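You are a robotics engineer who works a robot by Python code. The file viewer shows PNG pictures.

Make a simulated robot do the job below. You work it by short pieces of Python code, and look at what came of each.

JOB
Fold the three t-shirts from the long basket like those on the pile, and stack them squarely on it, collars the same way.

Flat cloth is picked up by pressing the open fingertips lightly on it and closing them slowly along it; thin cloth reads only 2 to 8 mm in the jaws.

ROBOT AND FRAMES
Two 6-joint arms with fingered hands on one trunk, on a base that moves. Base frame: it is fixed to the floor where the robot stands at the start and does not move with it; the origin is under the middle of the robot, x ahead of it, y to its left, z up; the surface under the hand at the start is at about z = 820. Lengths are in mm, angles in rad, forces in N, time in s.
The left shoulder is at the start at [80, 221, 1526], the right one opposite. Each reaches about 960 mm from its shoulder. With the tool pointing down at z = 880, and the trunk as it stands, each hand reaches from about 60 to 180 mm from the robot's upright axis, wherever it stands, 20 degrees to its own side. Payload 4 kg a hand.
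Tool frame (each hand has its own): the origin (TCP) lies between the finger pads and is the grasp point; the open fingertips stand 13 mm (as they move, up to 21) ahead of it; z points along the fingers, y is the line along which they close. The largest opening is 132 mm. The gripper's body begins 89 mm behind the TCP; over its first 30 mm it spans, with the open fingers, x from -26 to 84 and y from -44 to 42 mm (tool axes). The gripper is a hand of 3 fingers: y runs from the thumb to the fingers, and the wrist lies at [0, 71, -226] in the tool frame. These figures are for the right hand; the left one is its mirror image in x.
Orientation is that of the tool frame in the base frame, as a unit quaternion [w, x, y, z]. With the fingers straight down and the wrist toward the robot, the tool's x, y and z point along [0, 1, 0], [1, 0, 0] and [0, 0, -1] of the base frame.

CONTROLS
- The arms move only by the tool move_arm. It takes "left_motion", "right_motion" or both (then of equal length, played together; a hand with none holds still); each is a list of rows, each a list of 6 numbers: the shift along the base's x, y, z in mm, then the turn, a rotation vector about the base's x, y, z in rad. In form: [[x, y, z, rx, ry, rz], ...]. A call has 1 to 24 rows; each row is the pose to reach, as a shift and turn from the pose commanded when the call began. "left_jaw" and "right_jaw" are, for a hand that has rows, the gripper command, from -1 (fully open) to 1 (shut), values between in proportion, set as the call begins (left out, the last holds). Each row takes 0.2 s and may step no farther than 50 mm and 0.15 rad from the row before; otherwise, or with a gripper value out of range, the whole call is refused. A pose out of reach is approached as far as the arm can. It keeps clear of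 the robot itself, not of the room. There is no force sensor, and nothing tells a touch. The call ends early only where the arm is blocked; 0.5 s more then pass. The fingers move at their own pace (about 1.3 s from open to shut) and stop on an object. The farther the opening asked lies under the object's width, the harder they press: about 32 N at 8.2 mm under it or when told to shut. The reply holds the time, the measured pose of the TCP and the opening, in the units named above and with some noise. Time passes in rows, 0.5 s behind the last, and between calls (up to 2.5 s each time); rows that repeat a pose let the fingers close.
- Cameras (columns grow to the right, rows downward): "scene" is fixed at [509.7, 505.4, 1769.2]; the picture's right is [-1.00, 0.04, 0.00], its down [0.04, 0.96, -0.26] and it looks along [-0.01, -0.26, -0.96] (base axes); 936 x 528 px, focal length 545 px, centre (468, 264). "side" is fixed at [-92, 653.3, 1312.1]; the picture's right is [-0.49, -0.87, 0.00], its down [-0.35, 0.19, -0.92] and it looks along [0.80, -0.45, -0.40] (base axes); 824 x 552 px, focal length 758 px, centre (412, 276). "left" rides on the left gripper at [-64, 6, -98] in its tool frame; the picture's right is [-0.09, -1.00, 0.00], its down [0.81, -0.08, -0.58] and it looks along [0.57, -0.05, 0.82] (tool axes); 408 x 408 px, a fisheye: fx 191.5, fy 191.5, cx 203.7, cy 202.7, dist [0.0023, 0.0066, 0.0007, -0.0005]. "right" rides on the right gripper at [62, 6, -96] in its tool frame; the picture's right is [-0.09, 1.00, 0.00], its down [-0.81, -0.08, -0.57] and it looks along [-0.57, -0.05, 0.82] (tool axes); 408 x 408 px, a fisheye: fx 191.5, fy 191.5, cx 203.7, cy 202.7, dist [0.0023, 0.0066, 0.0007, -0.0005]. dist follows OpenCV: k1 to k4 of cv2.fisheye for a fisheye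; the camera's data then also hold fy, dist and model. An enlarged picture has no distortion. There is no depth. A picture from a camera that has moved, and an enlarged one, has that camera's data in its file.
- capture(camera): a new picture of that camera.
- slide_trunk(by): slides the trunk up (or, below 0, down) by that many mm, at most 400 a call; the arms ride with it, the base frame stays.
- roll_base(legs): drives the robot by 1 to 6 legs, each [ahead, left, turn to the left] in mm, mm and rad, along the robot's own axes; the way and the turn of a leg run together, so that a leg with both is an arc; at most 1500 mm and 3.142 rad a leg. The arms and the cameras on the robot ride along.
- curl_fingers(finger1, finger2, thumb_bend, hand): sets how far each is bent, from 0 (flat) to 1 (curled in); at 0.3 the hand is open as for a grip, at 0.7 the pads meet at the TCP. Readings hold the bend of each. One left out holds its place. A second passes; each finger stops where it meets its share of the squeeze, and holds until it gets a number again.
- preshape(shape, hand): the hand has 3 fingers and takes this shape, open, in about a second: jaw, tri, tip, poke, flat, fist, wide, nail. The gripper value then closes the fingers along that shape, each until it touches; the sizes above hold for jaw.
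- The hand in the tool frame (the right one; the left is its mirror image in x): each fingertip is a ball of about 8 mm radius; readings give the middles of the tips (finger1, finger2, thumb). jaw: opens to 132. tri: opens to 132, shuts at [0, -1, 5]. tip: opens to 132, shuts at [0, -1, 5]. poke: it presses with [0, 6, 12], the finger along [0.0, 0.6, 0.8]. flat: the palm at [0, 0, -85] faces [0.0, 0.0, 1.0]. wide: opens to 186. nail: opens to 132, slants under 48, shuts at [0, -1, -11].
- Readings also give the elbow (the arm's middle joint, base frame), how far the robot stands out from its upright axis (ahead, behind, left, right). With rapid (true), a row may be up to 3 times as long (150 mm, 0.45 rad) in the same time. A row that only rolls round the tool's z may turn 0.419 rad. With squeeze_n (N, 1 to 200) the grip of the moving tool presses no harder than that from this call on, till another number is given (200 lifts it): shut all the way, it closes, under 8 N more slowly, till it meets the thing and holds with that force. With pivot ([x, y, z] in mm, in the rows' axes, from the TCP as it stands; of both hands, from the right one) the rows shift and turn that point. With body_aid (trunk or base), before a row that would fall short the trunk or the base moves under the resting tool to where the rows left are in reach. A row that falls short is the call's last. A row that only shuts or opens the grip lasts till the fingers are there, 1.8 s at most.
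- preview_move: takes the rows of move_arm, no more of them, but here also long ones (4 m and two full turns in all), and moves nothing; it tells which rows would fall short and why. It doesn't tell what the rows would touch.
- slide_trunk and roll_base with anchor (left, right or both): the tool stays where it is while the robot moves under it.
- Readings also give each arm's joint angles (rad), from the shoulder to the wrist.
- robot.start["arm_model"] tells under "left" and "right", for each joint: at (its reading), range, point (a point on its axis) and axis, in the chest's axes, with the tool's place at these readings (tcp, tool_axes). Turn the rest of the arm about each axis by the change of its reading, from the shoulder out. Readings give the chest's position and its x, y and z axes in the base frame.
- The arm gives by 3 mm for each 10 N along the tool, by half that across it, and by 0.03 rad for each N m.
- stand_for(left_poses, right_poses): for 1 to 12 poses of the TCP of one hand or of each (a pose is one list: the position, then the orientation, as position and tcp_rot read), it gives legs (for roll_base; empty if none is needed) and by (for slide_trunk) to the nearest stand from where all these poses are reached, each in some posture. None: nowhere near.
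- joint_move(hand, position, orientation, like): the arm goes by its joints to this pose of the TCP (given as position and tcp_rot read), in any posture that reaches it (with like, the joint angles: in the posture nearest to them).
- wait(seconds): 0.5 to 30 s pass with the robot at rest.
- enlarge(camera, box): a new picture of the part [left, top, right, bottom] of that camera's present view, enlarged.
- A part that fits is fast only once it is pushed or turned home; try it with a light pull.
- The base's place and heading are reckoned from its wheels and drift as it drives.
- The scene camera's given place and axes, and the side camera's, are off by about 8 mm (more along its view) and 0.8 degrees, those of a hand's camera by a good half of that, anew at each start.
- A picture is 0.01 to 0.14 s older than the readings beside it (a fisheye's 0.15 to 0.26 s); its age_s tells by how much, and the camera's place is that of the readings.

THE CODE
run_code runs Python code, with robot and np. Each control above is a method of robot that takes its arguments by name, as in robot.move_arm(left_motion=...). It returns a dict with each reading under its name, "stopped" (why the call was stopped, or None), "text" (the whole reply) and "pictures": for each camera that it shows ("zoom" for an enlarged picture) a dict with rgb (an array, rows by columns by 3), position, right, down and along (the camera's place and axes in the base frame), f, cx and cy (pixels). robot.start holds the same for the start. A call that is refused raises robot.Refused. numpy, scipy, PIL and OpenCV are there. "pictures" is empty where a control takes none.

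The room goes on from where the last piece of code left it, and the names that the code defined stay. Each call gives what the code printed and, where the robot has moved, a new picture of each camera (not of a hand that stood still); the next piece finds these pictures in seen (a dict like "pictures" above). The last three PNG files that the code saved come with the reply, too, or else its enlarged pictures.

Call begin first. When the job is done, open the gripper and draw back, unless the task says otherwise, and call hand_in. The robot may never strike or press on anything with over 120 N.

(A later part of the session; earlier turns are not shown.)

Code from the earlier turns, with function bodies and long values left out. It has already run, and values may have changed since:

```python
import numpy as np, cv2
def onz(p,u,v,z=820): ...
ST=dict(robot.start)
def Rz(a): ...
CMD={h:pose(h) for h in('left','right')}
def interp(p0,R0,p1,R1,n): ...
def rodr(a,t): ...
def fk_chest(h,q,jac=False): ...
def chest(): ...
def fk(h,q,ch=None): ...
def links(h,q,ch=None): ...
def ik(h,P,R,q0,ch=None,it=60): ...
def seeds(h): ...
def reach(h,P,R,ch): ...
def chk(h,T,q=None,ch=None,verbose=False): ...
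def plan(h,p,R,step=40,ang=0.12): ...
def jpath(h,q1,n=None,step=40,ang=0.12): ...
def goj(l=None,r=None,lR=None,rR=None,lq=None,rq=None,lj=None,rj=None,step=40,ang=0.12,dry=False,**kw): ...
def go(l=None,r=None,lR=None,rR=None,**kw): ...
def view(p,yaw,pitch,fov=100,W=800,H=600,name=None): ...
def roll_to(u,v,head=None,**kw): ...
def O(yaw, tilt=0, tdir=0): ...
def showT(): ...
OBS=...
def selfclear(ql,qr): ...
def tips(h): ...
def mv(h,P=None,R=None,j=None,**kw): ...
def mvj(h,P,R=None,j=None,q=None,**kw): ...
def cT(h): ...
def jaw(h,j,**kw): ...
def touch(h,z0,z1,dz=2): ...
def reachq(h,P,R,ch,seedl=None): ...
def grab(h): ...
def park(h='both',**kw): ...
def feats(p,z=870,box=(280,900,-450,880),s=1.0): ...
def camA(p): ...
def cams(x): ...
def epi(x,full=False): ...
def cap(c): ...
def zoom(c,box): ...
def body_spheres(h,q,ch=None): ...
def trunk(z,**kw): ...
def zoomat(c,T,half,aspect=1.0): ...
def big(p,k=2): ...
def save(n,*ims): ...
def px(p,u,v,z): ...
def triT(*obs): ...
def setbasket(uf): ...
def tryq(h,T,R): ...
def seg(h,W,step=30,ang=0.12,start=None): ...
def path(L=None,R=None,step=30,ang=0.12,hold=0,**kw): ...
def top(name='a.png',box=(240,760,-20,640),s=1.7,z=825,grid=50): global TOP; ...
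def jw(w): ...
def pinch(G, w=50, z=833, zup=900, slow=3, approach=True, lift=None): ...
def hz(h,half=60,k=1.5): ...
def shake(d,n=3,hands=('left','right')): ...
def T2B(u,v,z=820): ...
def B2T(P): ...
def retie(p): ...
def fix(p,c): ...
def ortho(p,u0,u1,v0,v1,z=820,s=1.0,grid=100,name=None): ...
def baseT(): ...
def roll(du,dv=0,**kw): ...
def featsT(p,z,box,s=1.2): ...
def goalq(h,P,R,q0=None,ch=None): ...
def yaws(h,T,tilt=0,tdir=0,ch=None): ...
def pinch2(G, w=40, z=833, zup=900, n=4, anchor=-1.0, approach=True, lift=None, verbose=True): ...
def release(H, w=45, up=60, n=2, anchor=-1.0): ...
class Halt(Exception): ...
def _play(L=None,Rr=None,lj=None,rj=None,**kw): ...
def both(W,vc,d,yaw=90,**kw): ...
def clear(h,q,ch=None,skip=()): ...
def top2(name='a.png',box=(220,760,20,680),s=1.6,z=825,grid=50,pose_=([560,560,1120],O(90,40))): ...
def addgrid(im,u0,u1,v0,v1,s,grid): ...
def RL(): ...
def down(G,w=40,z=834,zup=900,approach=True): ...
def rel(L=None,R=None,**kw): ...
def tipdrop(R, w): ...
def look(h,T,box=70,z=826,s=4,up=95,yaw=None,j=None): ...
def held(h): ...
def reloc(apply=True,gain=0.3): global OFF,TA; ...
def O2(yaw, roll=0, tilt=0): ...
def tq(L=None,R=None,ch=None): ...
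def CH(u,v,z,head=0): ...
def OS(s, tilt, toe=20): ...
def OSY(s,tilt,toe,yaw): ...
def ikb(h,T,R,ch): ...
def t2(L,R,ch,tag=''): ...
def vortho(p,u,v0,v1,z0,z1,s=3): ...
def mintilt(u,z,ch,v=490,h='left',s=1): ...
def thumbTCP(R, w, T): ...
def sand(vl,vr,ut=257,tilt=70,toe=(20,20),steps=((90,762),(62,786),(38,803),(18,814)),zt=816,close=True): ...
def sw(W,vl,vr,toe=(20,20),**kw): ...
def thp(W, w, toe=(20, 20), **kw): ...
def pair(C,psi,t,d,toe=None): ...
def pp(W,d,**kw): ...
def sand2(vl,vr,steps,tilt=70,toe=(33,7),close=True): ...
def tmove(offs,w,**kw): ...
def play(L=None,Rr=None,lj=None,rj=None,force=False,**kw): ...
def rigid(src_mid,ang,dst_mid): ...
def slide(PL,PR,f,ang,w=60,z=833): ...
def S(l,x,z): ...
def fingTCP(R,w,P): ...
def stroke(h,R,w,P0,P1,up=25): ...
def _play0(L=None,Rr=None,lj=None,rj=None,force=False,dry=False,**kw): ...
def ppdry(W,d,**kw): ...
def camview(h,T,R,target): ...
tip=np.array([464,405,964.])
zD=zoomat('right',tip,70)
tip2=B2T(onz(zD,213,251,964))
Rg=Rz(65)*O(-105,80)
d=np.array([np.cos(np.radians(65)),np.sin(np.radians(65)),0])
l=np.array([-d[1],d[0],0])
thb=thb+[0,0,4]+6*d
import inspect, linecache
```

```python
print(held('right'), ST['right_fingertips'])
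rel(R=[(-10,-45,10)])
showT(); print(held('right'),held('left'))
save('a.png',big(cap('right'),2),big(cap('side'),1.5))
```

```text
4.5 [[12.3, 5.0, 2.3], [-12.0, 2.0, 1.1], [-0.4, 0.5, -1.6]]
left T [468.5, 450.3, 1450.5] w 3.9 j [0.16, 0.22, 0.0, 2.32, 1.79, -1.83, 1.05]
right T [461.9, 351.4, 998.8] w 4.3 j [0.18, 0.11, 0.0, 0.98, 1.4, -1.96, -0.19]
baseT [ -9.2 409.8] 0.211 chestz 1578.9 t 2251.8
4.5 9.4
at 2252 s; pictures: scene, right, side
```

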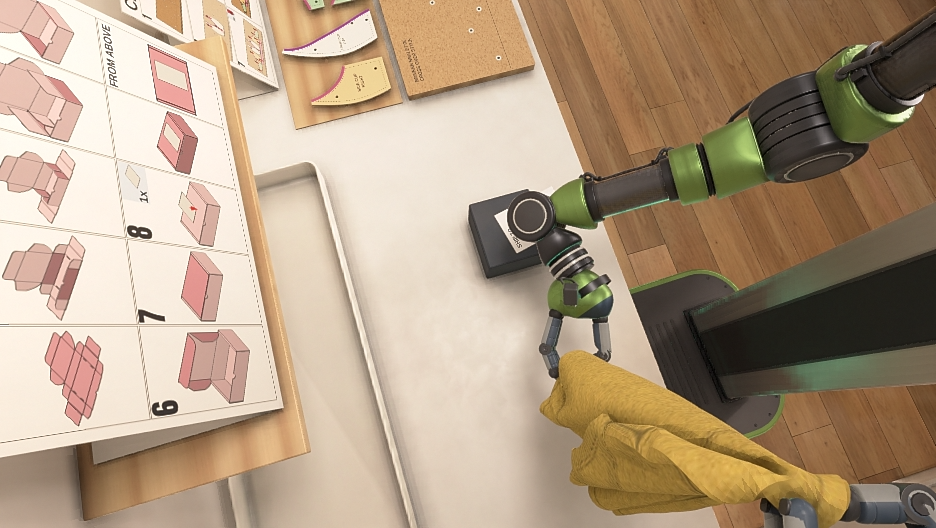

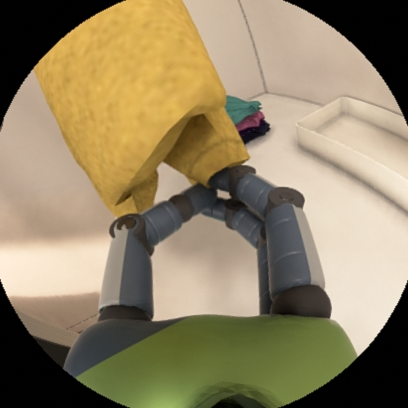

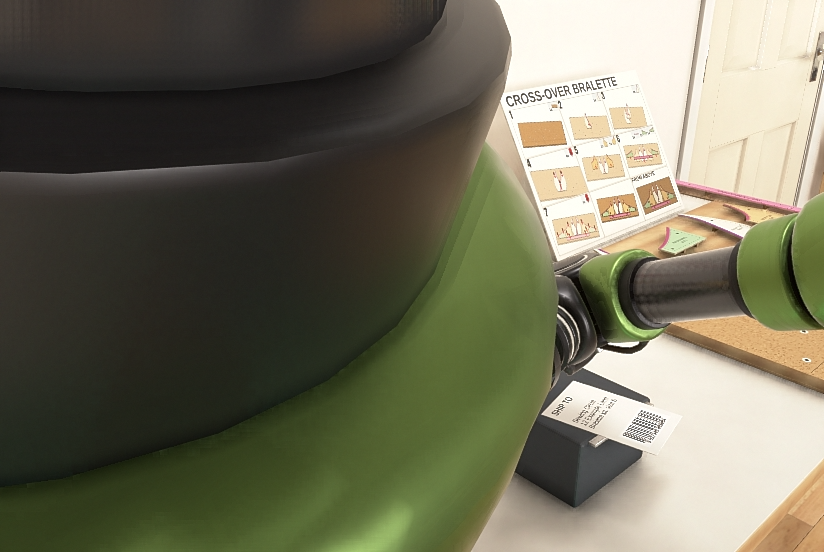

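```python
rel(R=[(-10,-50,50)])
showT(); print(held('right'),held('left'))
pr=cap('right')
save('a.png',big(pr,2),zoom('right',[130,100,310,280])['rgb'])
```

```text
Traceback (most recent call last):
  File "code65", line 19, in rel
    return path(f('left',L),f('right',R),**kw)
  File "code34", line 15, in path
    return play(T.get('left'),T.get('right'),**kw)
  File "code137", line 13, in play
    return _play0(L,Rr,lj,rj,force=force,**kw)
  File "code217", line 14, in _play0
    if e>0.02 and not force: raise Exception(f'{h} row {i}/{n} infeasible e={e:.3f} q={np.round(q,2)}')
                             ^^^^^^^^^^^^^^^^^^^^^^^^^^^^^^^^^^^^^^^^^^^^^^^^^^^^^^^^^^^^^^^^^^^^^^^^^^
Exception: right row 1/3 infeasible e=0.061 q=[ 0.26  0.07  0.    1.15  1.41 -2.01 -0.07]
at 2252 s; pictures: none, as the robot has not moved
```

```python
Rc=CMD['right'][1]
for P,R in [([452,301,1050],Rz(55)*O(-100,76)),([452,301,1050],Rz(40)*O(-100,76)),([452,301,1050],Rz(30)*O(-95,76)),([440,270,1130],O(-90,76)),([440,270,1130],Rz(20)*O(-90,76))]:
    tq(R=(P,R))
```

```text
  right [452, 301, 1050] e0.000 m0.07 [0.31, -0.08, 0.0, 1.44, 1.4, -1.94, 0.03] (106, 'box', 'printer') self 
  right [452, 301, 1050] e0.000 m0.35 [0.28, -0.24, 0.0, 1.58, 1.47, -1.66, 0.06] (112, 'box', 'printer') self 
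  right [452, 301, 1050] e0.000 m0.57 [0.22, -0.33, 0.0, 1.68, 1.47, -1.43, 0.01] (118, 'box', 'printer') self 
  right [440, 270, 1130] e0.000 m0.47 [-0.11, -0.6, 0.0, 2.1, 1.36, -0.62, 0.29] (208, 'box', 'printer') self 
  right [440, 270, 1130] e0.000 m0.53 [0.27, -0.48, 0.0, 2.03, 1.38, -1.34, 0.18] (192, 'box', 'printer') self
at 2252 s; pictures: none, as the robot has not moved
```

```python
path(R=[([452,301,1050],Rz(40)*O(-100,76))])
showT(); print(held('right'),held('left'))
pr=cap('right')
save('a.png',big(pr,2),zoom('right',[130,100,310,280])['rgb'])
```

```text
left T [468.0, 450.6, 1450.7] w 3.9 j [0.16, 0.22, 0.0, 2.31, 1.79, -1.83, 1.05]
right T [453.8, 298.4, 1049.6] w 4.3 j [0.3, -0.24, 0.0, 1.59, 1.47, -1.67, 0.06]
baseT [ -9.2 409.8] 0.211 chestz 1579.2 t 2255.9
4.5 9.4
at 2256 s; pictures: scene, right, side, a.png
```

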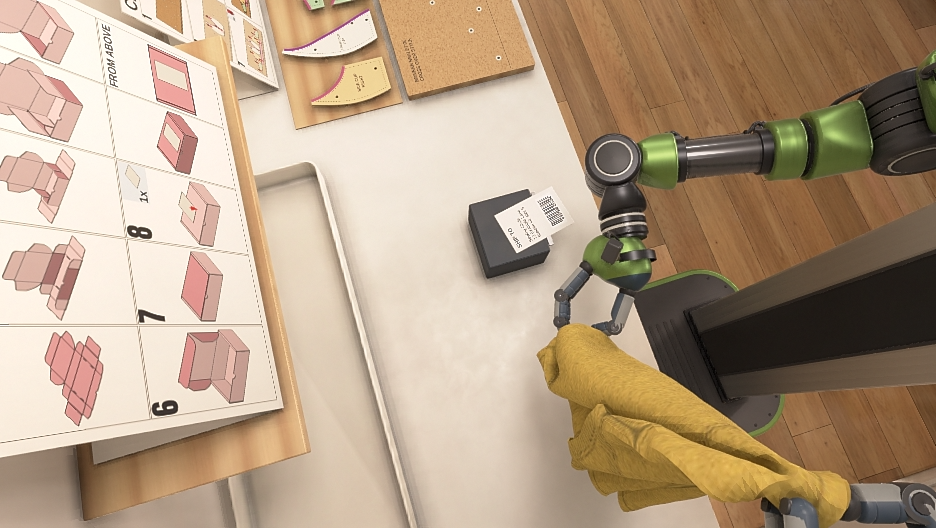

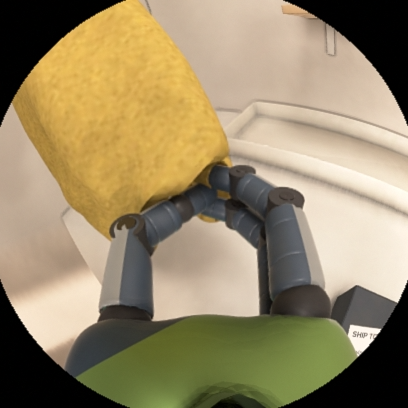

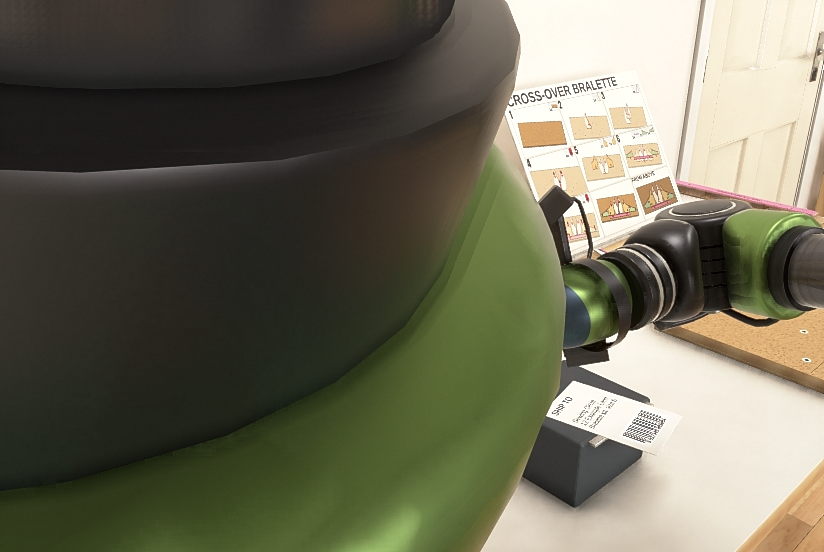

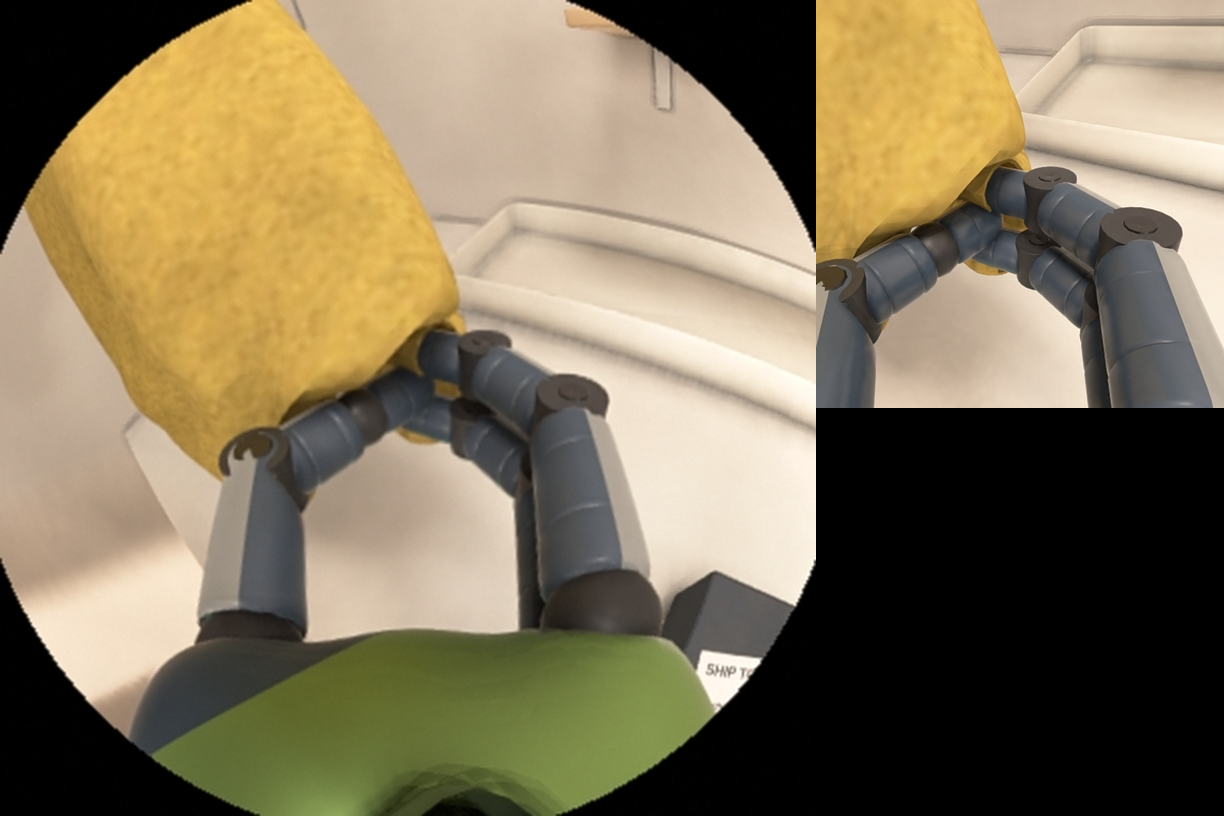

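```python
path(L=[([470,520,1420],Rz(-35)*O(90,80))],R=[([440,265,1130],Rz(20)*O(-90,76))])
showT(); print(held('right'),held('left'))
pr=cap('right')
save('a.png',big(pr,2),zoom('right',[130,100,310,280])['rgb'])
```

```text
left T [472.7, 519.8, 1418.4] w 3.9 j [0.31, -0.01, 0.0, 2.52, 1.53, -1.7, 1.04]
right T [439.9, 264.7, 1130.0] w 4.1 j [0.3, -0.49, 0.0, 2.04, 1.38, -1.37, 0.17]
baseT [ -9.2 409.8] 0.211 chestz 1579.2 t 2258.3
5.0 9.4
at 2258 s; pictures: scene, right, left, side, a.png
```

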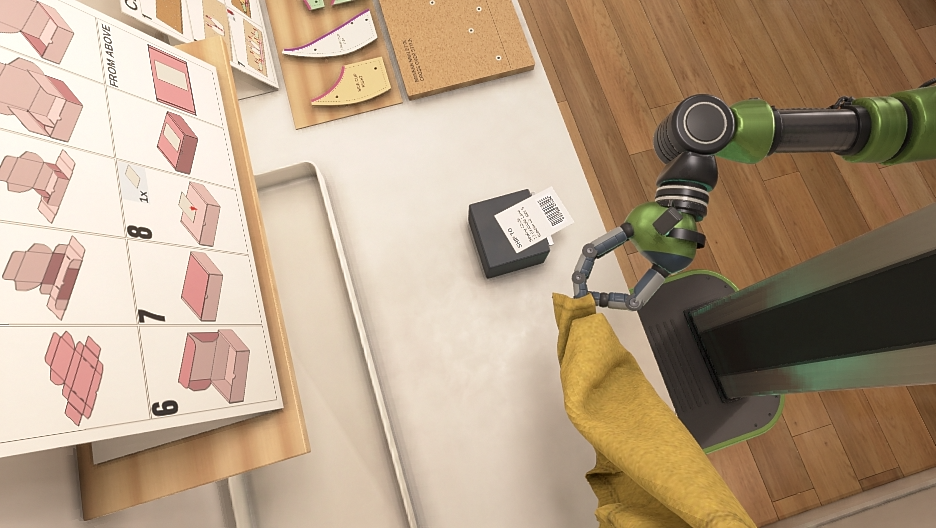

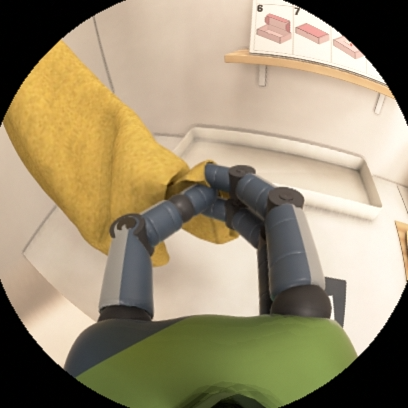

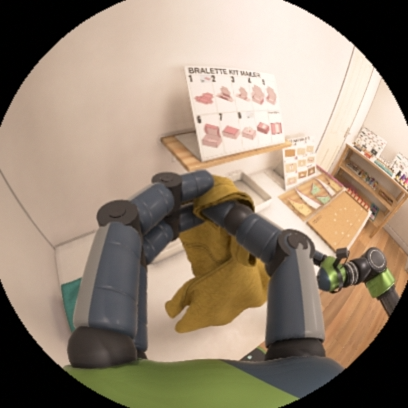

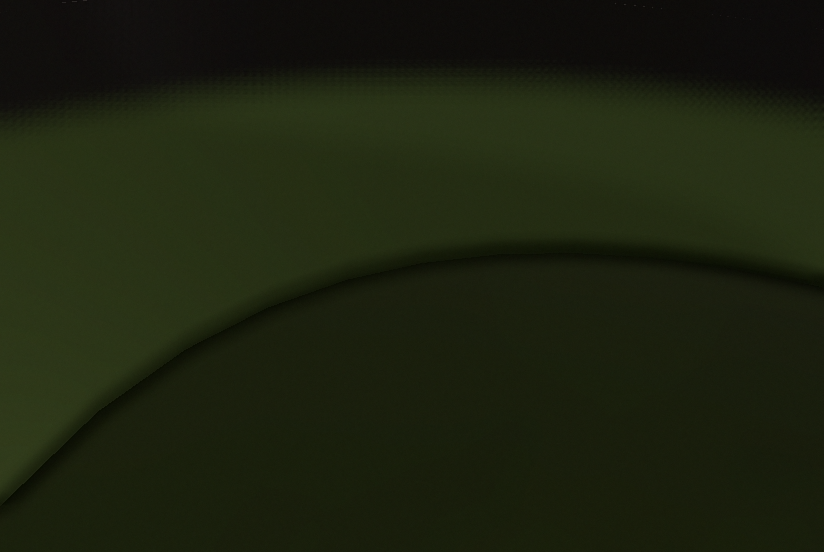

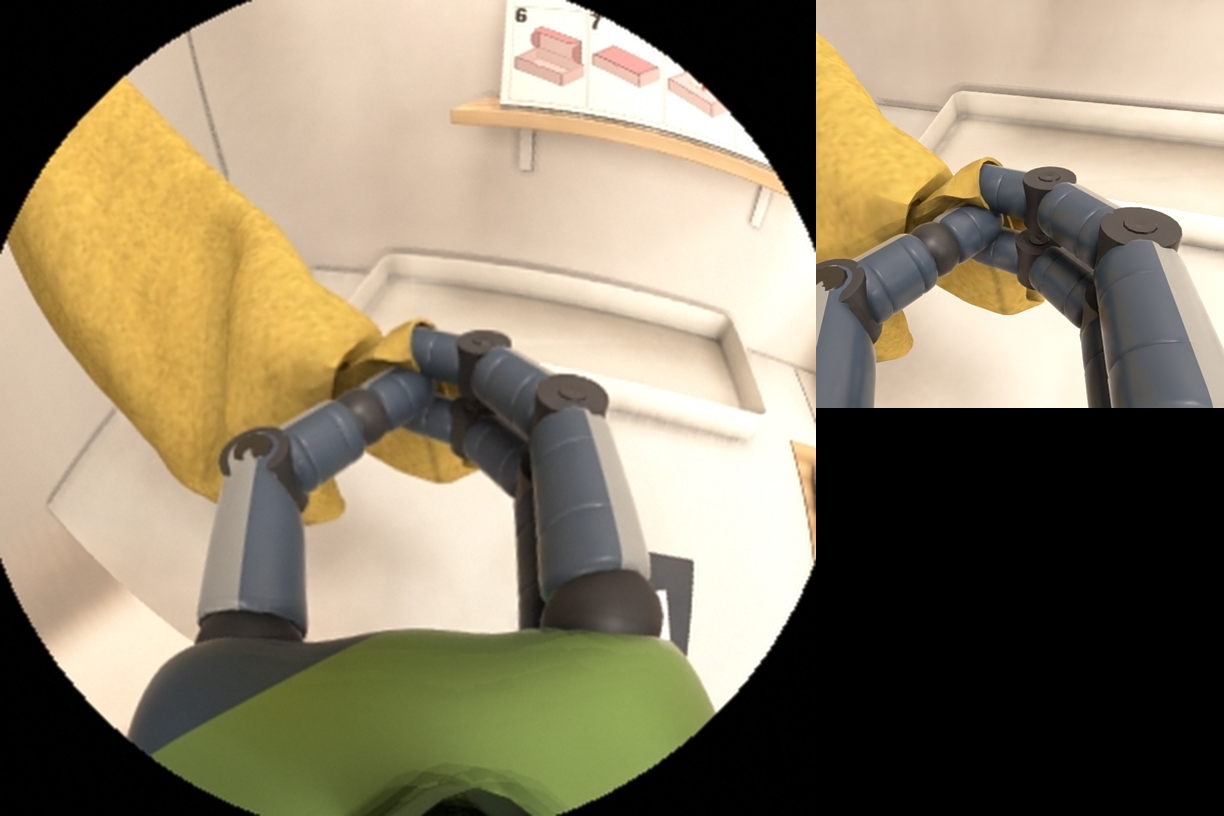

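```python
print(OBS.keys() if hasattr(OBS,'keys') else OBS)
print('side cam T',B2T(np.array([-92,653.3,1312.1])), 'elbow', B2T(np.array(ST['left_elbow'])))
for b in (-9,-60,-100):
    print(b)
    tq(L=([470,660,1335],O(90,76)),R=([470,185,1335],O(-90,76)),ch=CH(b,420,1579))
```

```text
dict_keys(['table', 'lwall', 'bwall', 'shelf', 'printer', 'cork', 'bk_f', 'bk_b', 'bk_l', 'bk_r', 'label'])
side cam T [  75.27  671.59 1312.1 ] elbow [ 106.97  636.32 1203.4 ]
-9
  left [470, 660, 1335] e0.000 m0.01 [0.46, -0.34, 0.0, 2.56, 1.17, -1.38, 0.88] (113, 'wrist', 'lwall')  right [470, 185, 1335] e0.001 m0.00 [0.42, -0.35, 0.0, 2.57, 1.15, -1.35, 0.89] (279, 'tip', 'shelf') self (203, 'elbow', 'elbow')
-60
  left [470, 660, 1335] e0.000 m0.12 [0.37, -0.2, 0.0, 2.45, 1.11, -1.33, 0.94] (113, 'wrist', 'lwall')  right [470, 185, 1335] e0.000 m0.11 [0.34, -0.21, 0.0, 2.46, 1.08, -1.31, 0.95] (279, 'tip', 'shelf') self (254, 'elbow', 'elbow')
-100
  left [470, 660, 1335] e0.000 m0.22 [0.32, -0.1, 0.0, 2.35, 1.07, -1.29, 0.97] (113, 'wrist', 'lwall')  right [470, 185, 1335] e0.000 m0.21 [0.29, -0.1, 0.0, 2.36, 1.05, -1.28, 0.98] (279, 'tip', 'shelf') self (282, 'elbow', 'elbow')
at 2258 s; pictures: none, as the robot has not moved
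```

```python
roll(-90,10,anchor='both'); showT()
path(L=[([470,580,1390],Rz(-15)*O(90,78)),([470,645,1335],O(90,76))],R=[([460,215,1250],O(-90,76)),([470,200,1335],O(-90,76))])
showT(); print(held('right'),held('left'))
```

```text
left T [470.2, 518.9, 1418.8] w 3.9 j [0.2, 0.18, 0.0, 2.27, 1.44, -1.64, 1.0]
right T [438.3, 265.2, 1128.4] w 4.1 j [0.24, -0.25, 0.0, 1.87, 1.37, -1.32, 0.25]
baseT [-100.   420.4] 0.209 chestz 1578.2 t 2263.6
left T [471.9, 646.9, 1335.1] w 3.9 j [0.3, -0.13, 0.0, 2.38, 1.04, -1.27, 0.98]
right T [470.7, 200.7, 1336.5] w 4.0 j [0.22, -0.12, 0.0, 2.38, 1.0, -1.24, 1.01]
baseT [-100.   420.4] 0.209 chestz 1578.2 t 2266.2
5.0 9.4
at 2266 s; pictures: scene, right, left, side
```

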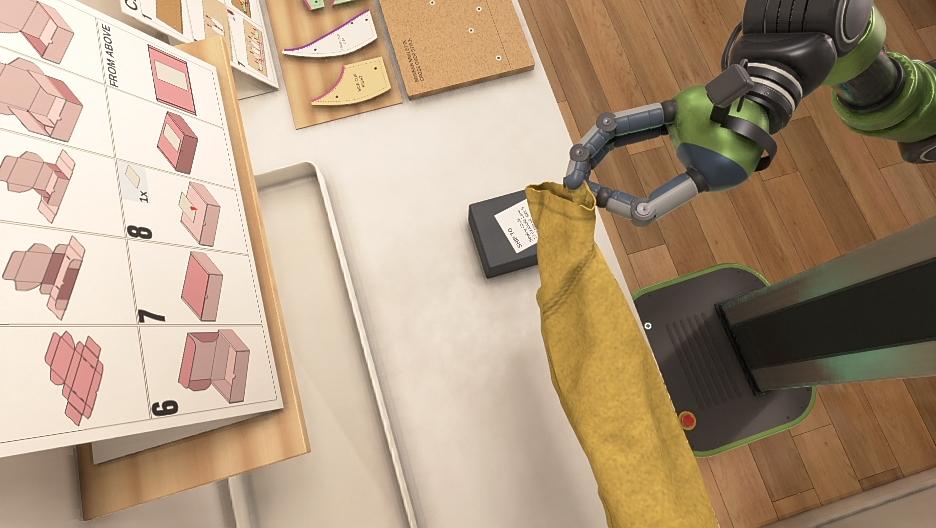

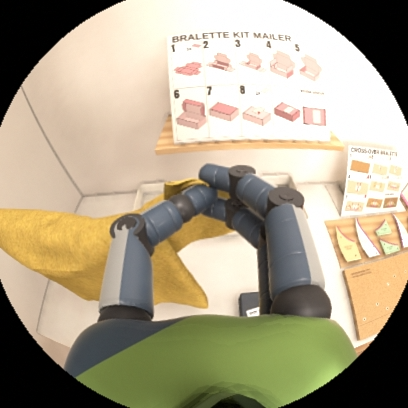

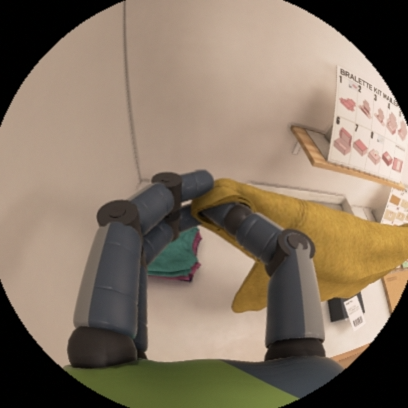

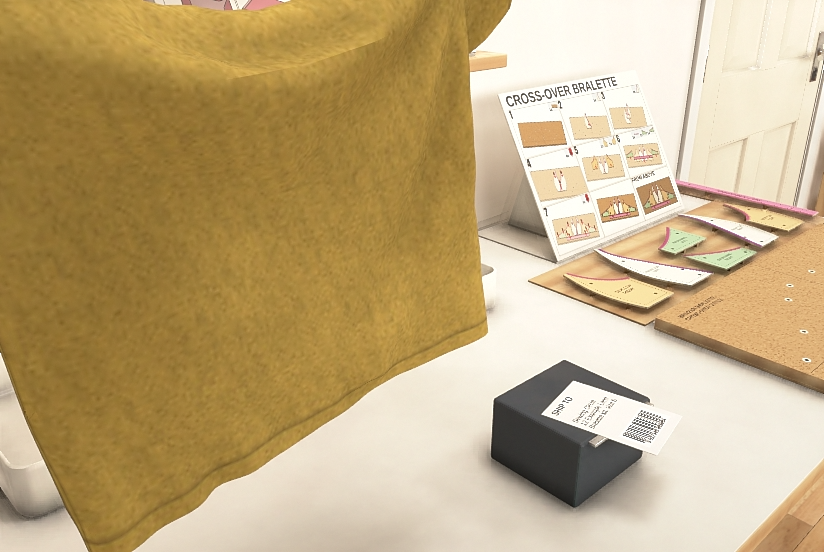

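```python
both([(500,1300,75)],422,478)
showT(); print(held('right'),held('left'))
save('a.png',big(cap('left'),2),big(cap('right'),2))
```

```text
left T [500.6, 661.4, 1300.5] w 3.9 j [0.32, -0.08, 0.0, 2.24, 1.08, -1.25, 0.9]
right T [500.7, 184.8, 1302.7] w 4.0 j [0.26, -0.08, 0.0, 2.23, 1.06, -1.22, 0.91]
baseT [-99.9 420.4] 0.209 chestz 1579.2 t 2269.4
5.0 9.4
at 2270 s; pictures: scene, right, left, side, a.png
```

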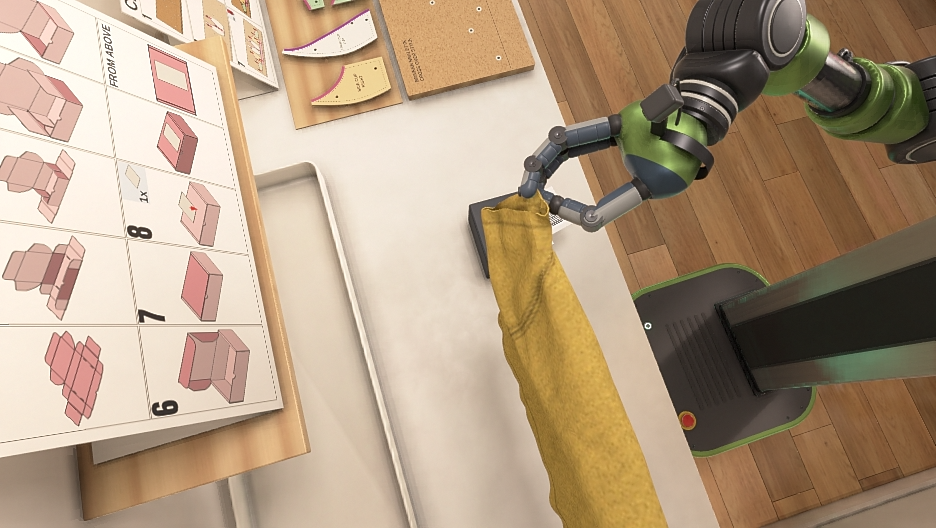

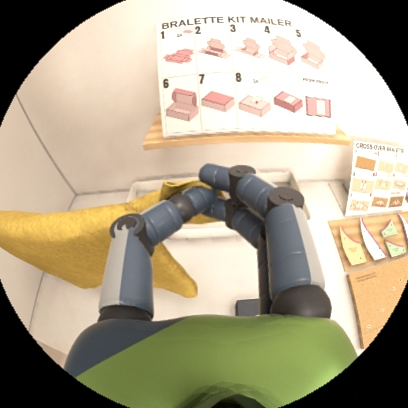

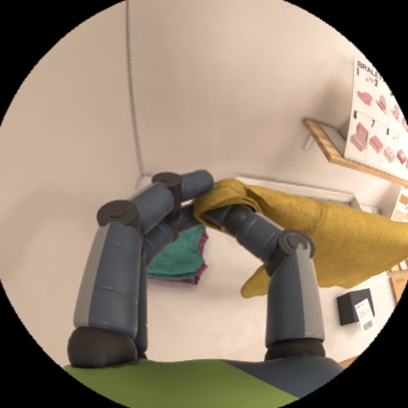

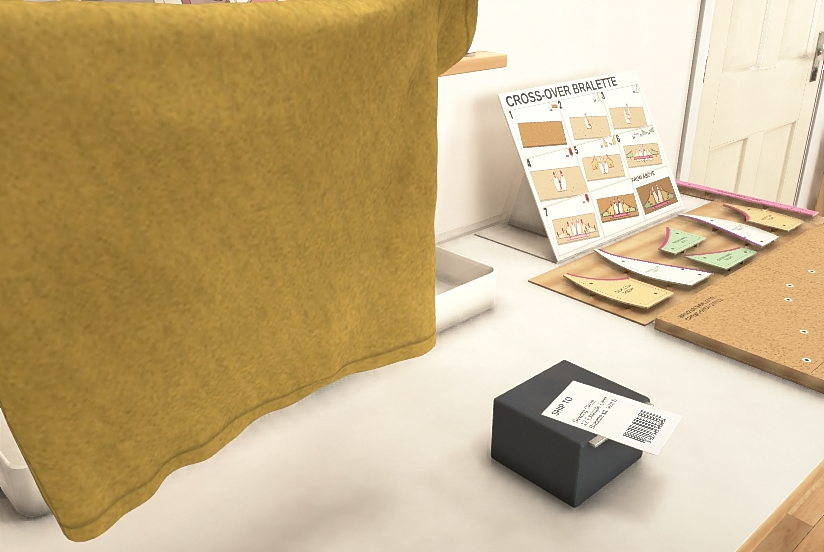

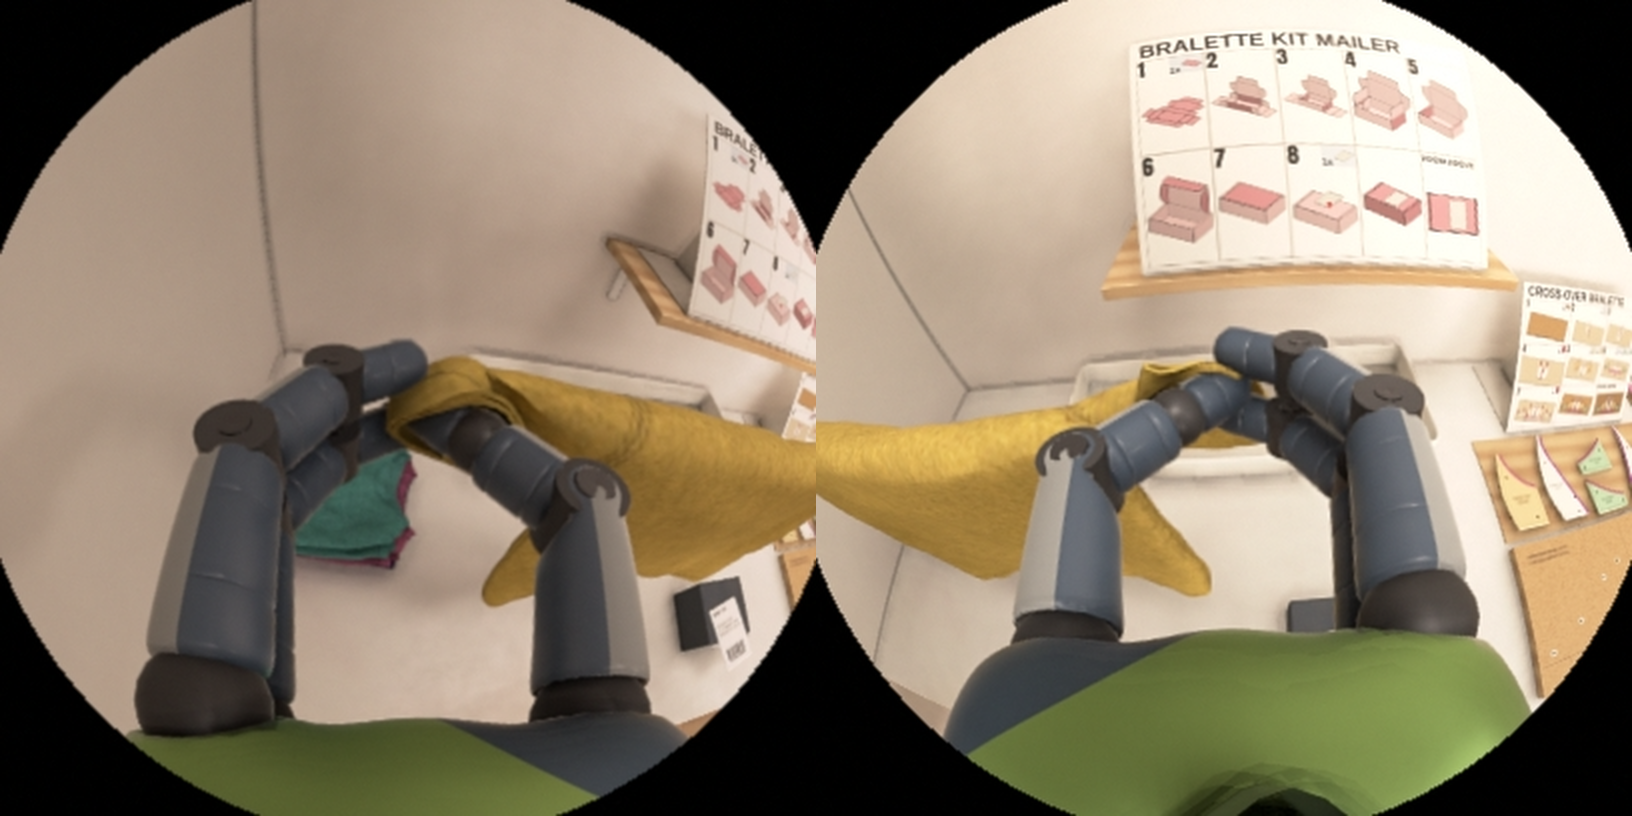

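```python
vc=422;dd=478
both([(480,1320,75)],vc,dd)
roll(140); showT()
both([(675,1275,68)],vc,dd)
showT(); print(held('right'),held('left'))
```

```text
left T [619.8, 659.1, 1321.4] w 3.9 j [0.34, -0.11, 0.0, 2.33, 1.08, -1.29, 0.95]
right T [619.5, 181.5, 1321.5] w 4.0 j [0.28, -0.1, 0.0, 2.33, 1.05, -1.26, 0.96]
baseT [ 39.7 417.4] 0.208 chestz 1578.2 t 2275.8
left T [678.3, 658.8, 1273.2] w 3.9 j [0.28, 0.02, 0.0, 2.12, 1.0, -1.29, 0.99]
right T [678.3, 182.7, 1274.7] w 4.0 j [0.22, 0.03, 0.0, 2.11, 0.97, -1.26, 1.01]
baseT [ 39.7 417.4] 0.208 chestz 1578.5 t 2277.8
5.0 9.4
at 2278 s; pictures: scene, right, left, side
```

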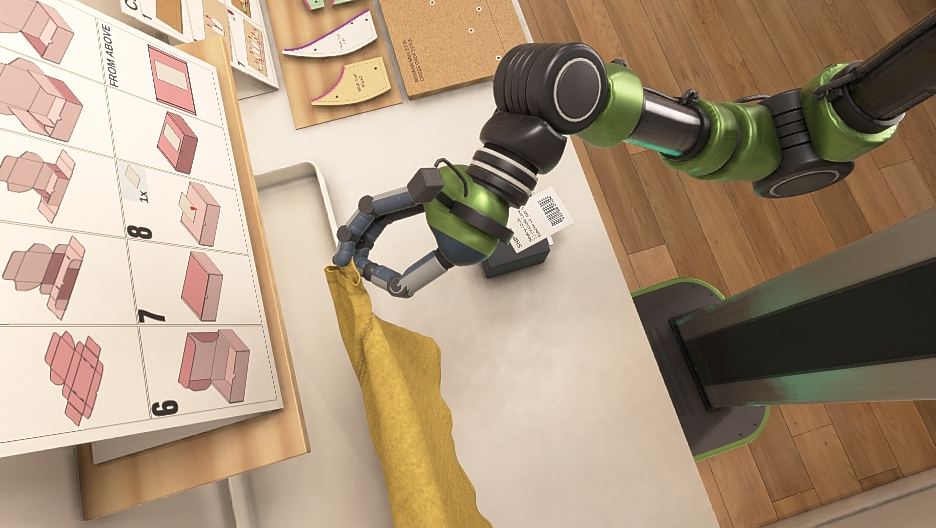

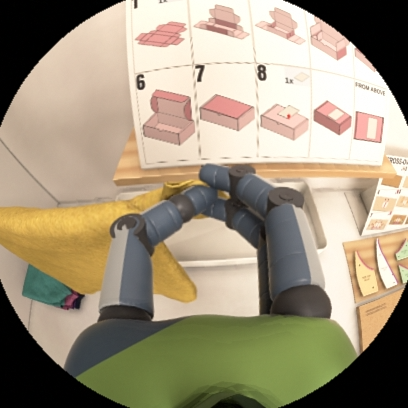

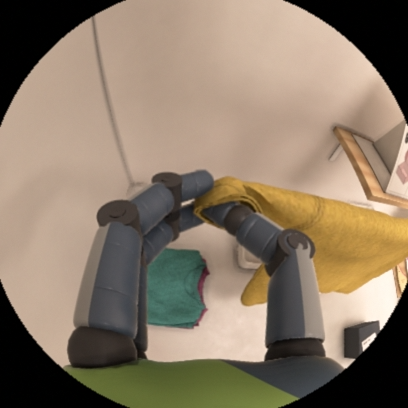

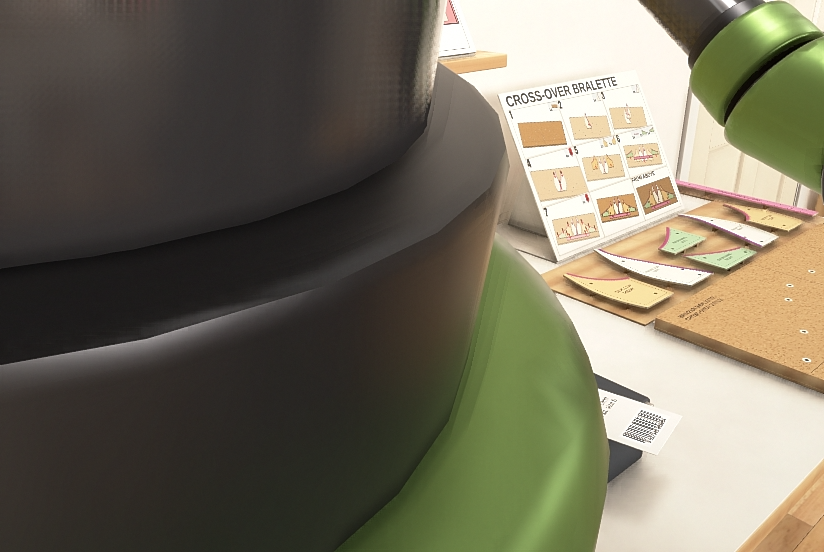

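```python
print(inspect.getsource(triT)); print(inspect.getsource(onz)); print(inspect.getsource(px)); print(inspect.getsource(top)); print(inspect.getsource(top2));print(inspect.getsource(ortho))
ps=cap('scene');pr=cap('right');pl=cap('left')
print(triT((ps,(438,341)),(pr,(196,301))))
for z_ in (820,860,900): print(onz(ps,(438,341),z_))
```

```text
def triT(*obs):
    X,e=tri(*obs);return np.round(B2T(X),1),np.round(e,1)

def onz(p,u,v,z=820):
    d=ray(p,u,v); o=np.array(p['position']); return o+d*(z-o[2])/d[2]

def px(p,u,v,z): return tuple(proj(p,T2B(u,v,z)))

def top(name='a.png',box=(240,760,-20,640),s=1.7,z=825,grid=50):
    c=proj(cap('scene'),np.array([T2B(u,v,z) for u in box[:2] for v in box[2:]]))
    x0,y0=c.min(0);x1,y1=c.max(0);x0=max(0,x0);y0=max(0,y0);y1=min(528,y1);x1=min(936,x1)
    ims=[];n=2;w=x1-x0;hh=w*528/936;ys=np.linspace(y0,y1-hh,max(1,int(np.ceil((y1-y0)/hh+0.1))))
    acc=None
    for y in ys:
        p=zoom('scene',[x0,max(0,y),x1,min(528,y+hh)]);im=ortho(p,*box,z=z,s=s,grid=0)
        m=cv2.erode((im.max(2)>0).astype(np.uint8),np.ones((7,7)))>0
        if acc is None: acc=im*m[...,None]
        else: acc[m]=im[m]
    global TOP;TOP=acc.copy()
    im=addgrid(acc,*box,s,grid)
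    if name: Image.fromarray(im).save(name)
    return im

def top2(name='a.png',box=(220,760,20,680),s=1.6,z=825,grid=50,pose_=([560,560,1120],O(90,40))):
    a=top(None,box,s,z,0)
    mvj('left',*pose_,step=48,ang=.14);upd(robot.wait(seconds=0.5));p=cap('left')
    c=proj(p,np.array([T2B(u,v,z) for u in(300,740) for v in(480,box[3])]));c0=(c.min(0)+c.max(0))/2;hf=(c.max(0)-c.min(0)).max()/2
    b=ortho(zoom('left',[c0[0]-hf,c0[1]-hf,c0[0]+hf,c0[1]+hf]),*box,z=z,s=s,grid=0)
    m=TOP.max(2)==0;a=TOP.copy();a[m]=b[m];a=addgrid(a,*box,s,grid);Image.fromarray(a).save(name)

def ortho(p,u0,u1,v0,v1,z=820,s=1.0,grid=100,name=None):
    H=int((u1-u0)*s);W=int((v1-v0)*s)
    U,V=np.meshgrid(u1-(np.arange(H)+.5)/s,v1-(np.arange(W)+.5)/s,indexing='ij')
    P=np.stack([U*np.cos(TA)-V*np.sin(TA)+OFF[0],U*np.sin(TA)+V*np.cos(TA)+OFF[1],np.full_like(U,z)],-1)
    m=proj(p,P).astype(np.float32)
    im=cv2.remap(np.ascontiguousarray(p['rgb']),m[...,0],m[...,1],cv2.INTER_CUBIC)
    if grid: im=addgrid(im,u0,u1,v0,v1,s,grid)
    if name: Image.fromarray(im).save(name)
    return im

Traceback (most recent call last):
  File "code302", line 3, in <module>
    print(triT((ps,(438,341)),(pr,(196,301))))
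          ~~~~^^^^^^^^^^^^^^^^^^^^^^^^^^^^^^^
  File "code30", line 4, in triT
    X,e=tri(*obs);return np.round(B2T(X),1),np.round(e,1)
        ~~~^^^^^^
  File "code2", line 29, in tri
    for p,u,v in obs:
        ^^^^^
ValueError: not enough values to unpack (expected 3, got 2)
at 2280 s; pictures: none, as the robot has not moved
```

```python
print(triT((ps,438,341),(pr,196,301)))
for z_ in (820,860,900): print(B2T(onz(ps,438,341,z_)))
```

```text
(array([621.5, 233. , 909.8]), array([8.7, 8.7]))
[612.95 222.23 820.  ]
[613.   227.96 860.  ]
[613.05 233.7  900.  ]
at 2280 s; pictures: none, as the robot has not moved
```

```python
both([(712,1262,66),(712,1210,64),(690,1180,63),(650,1155,62),(570,1110,56)],vc,dd,step=25)
showT(); print(held('right'),held('left'))
```

```text
left T [573.1, 661.7, 1108.8] w 3.9 j [0.37, -0.27, 0.0, 2.03, 1.03, -1.28, 0.77]
right T [571.4, 183.3, 1109.2] w 3.9 j [0.29, -0.27, 0.0, 2.03, 1.02, -1.24, 0.8]
baseT [ 39.6 417.4] 0.208 chestz 1580.5 t 2284.5
5.0 9.4
at 2285 s; pictures: scene, right, left, side
```

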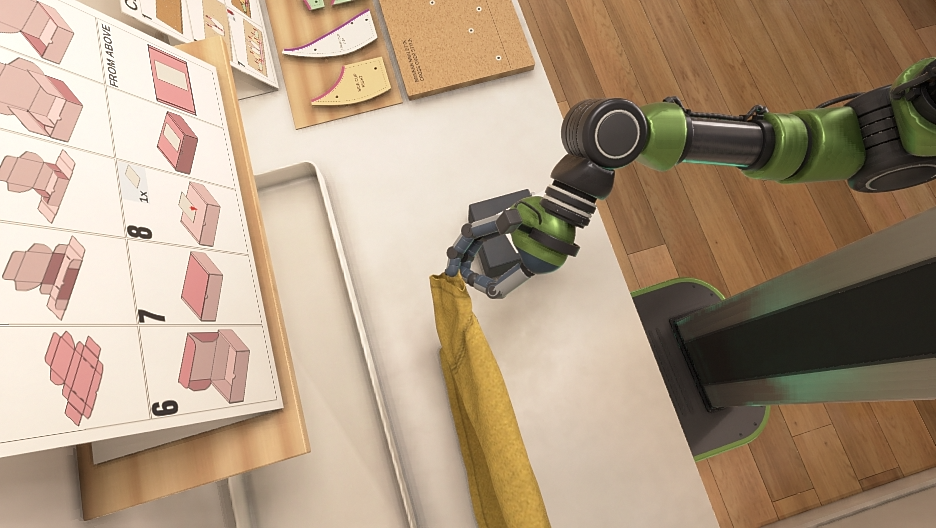

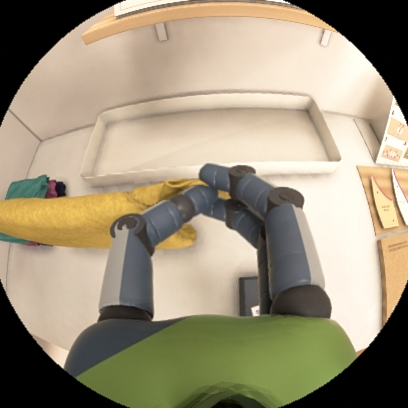

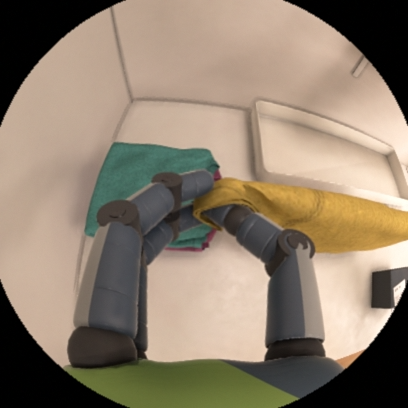

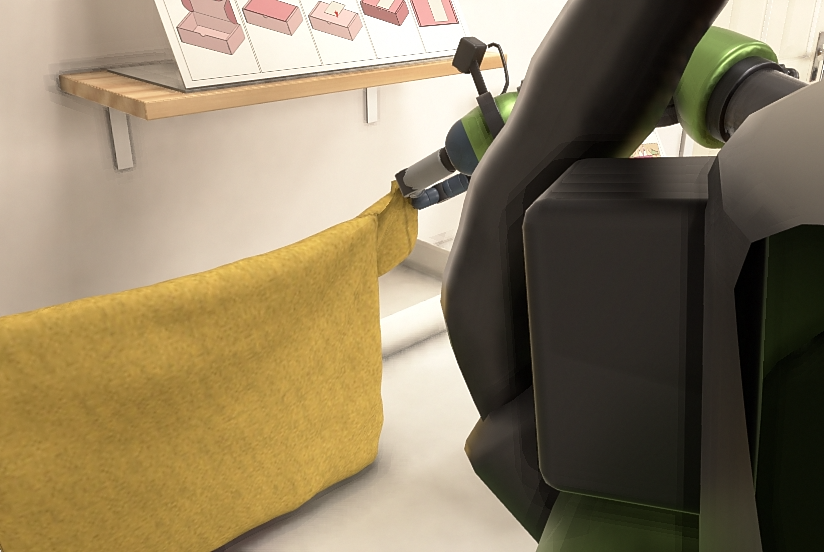

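```python
roll(-200,anchor='both')
both([(460,1060,48),(370,1020,42)],vc,dd,step=25)
showT(); print(held('right'),held('left'))
```

```text
left T [369.0, 660.9, 1023.9] w 3.8 j [0.33, -0.2, 0.0, 1.84, 0.92, -1.32, 0.89]
right T [367.4, 181.3, 1020.0] w 3.3 j [0.26, -0.19, 0.0, 1.82, 0.91, -1.29, 0.9]
baseT [-162.   418.6] 0.207 chestz 1579.2 t 2294.1
4.0 9.4
at 2294 s; pictures: scene, right, left, side
```

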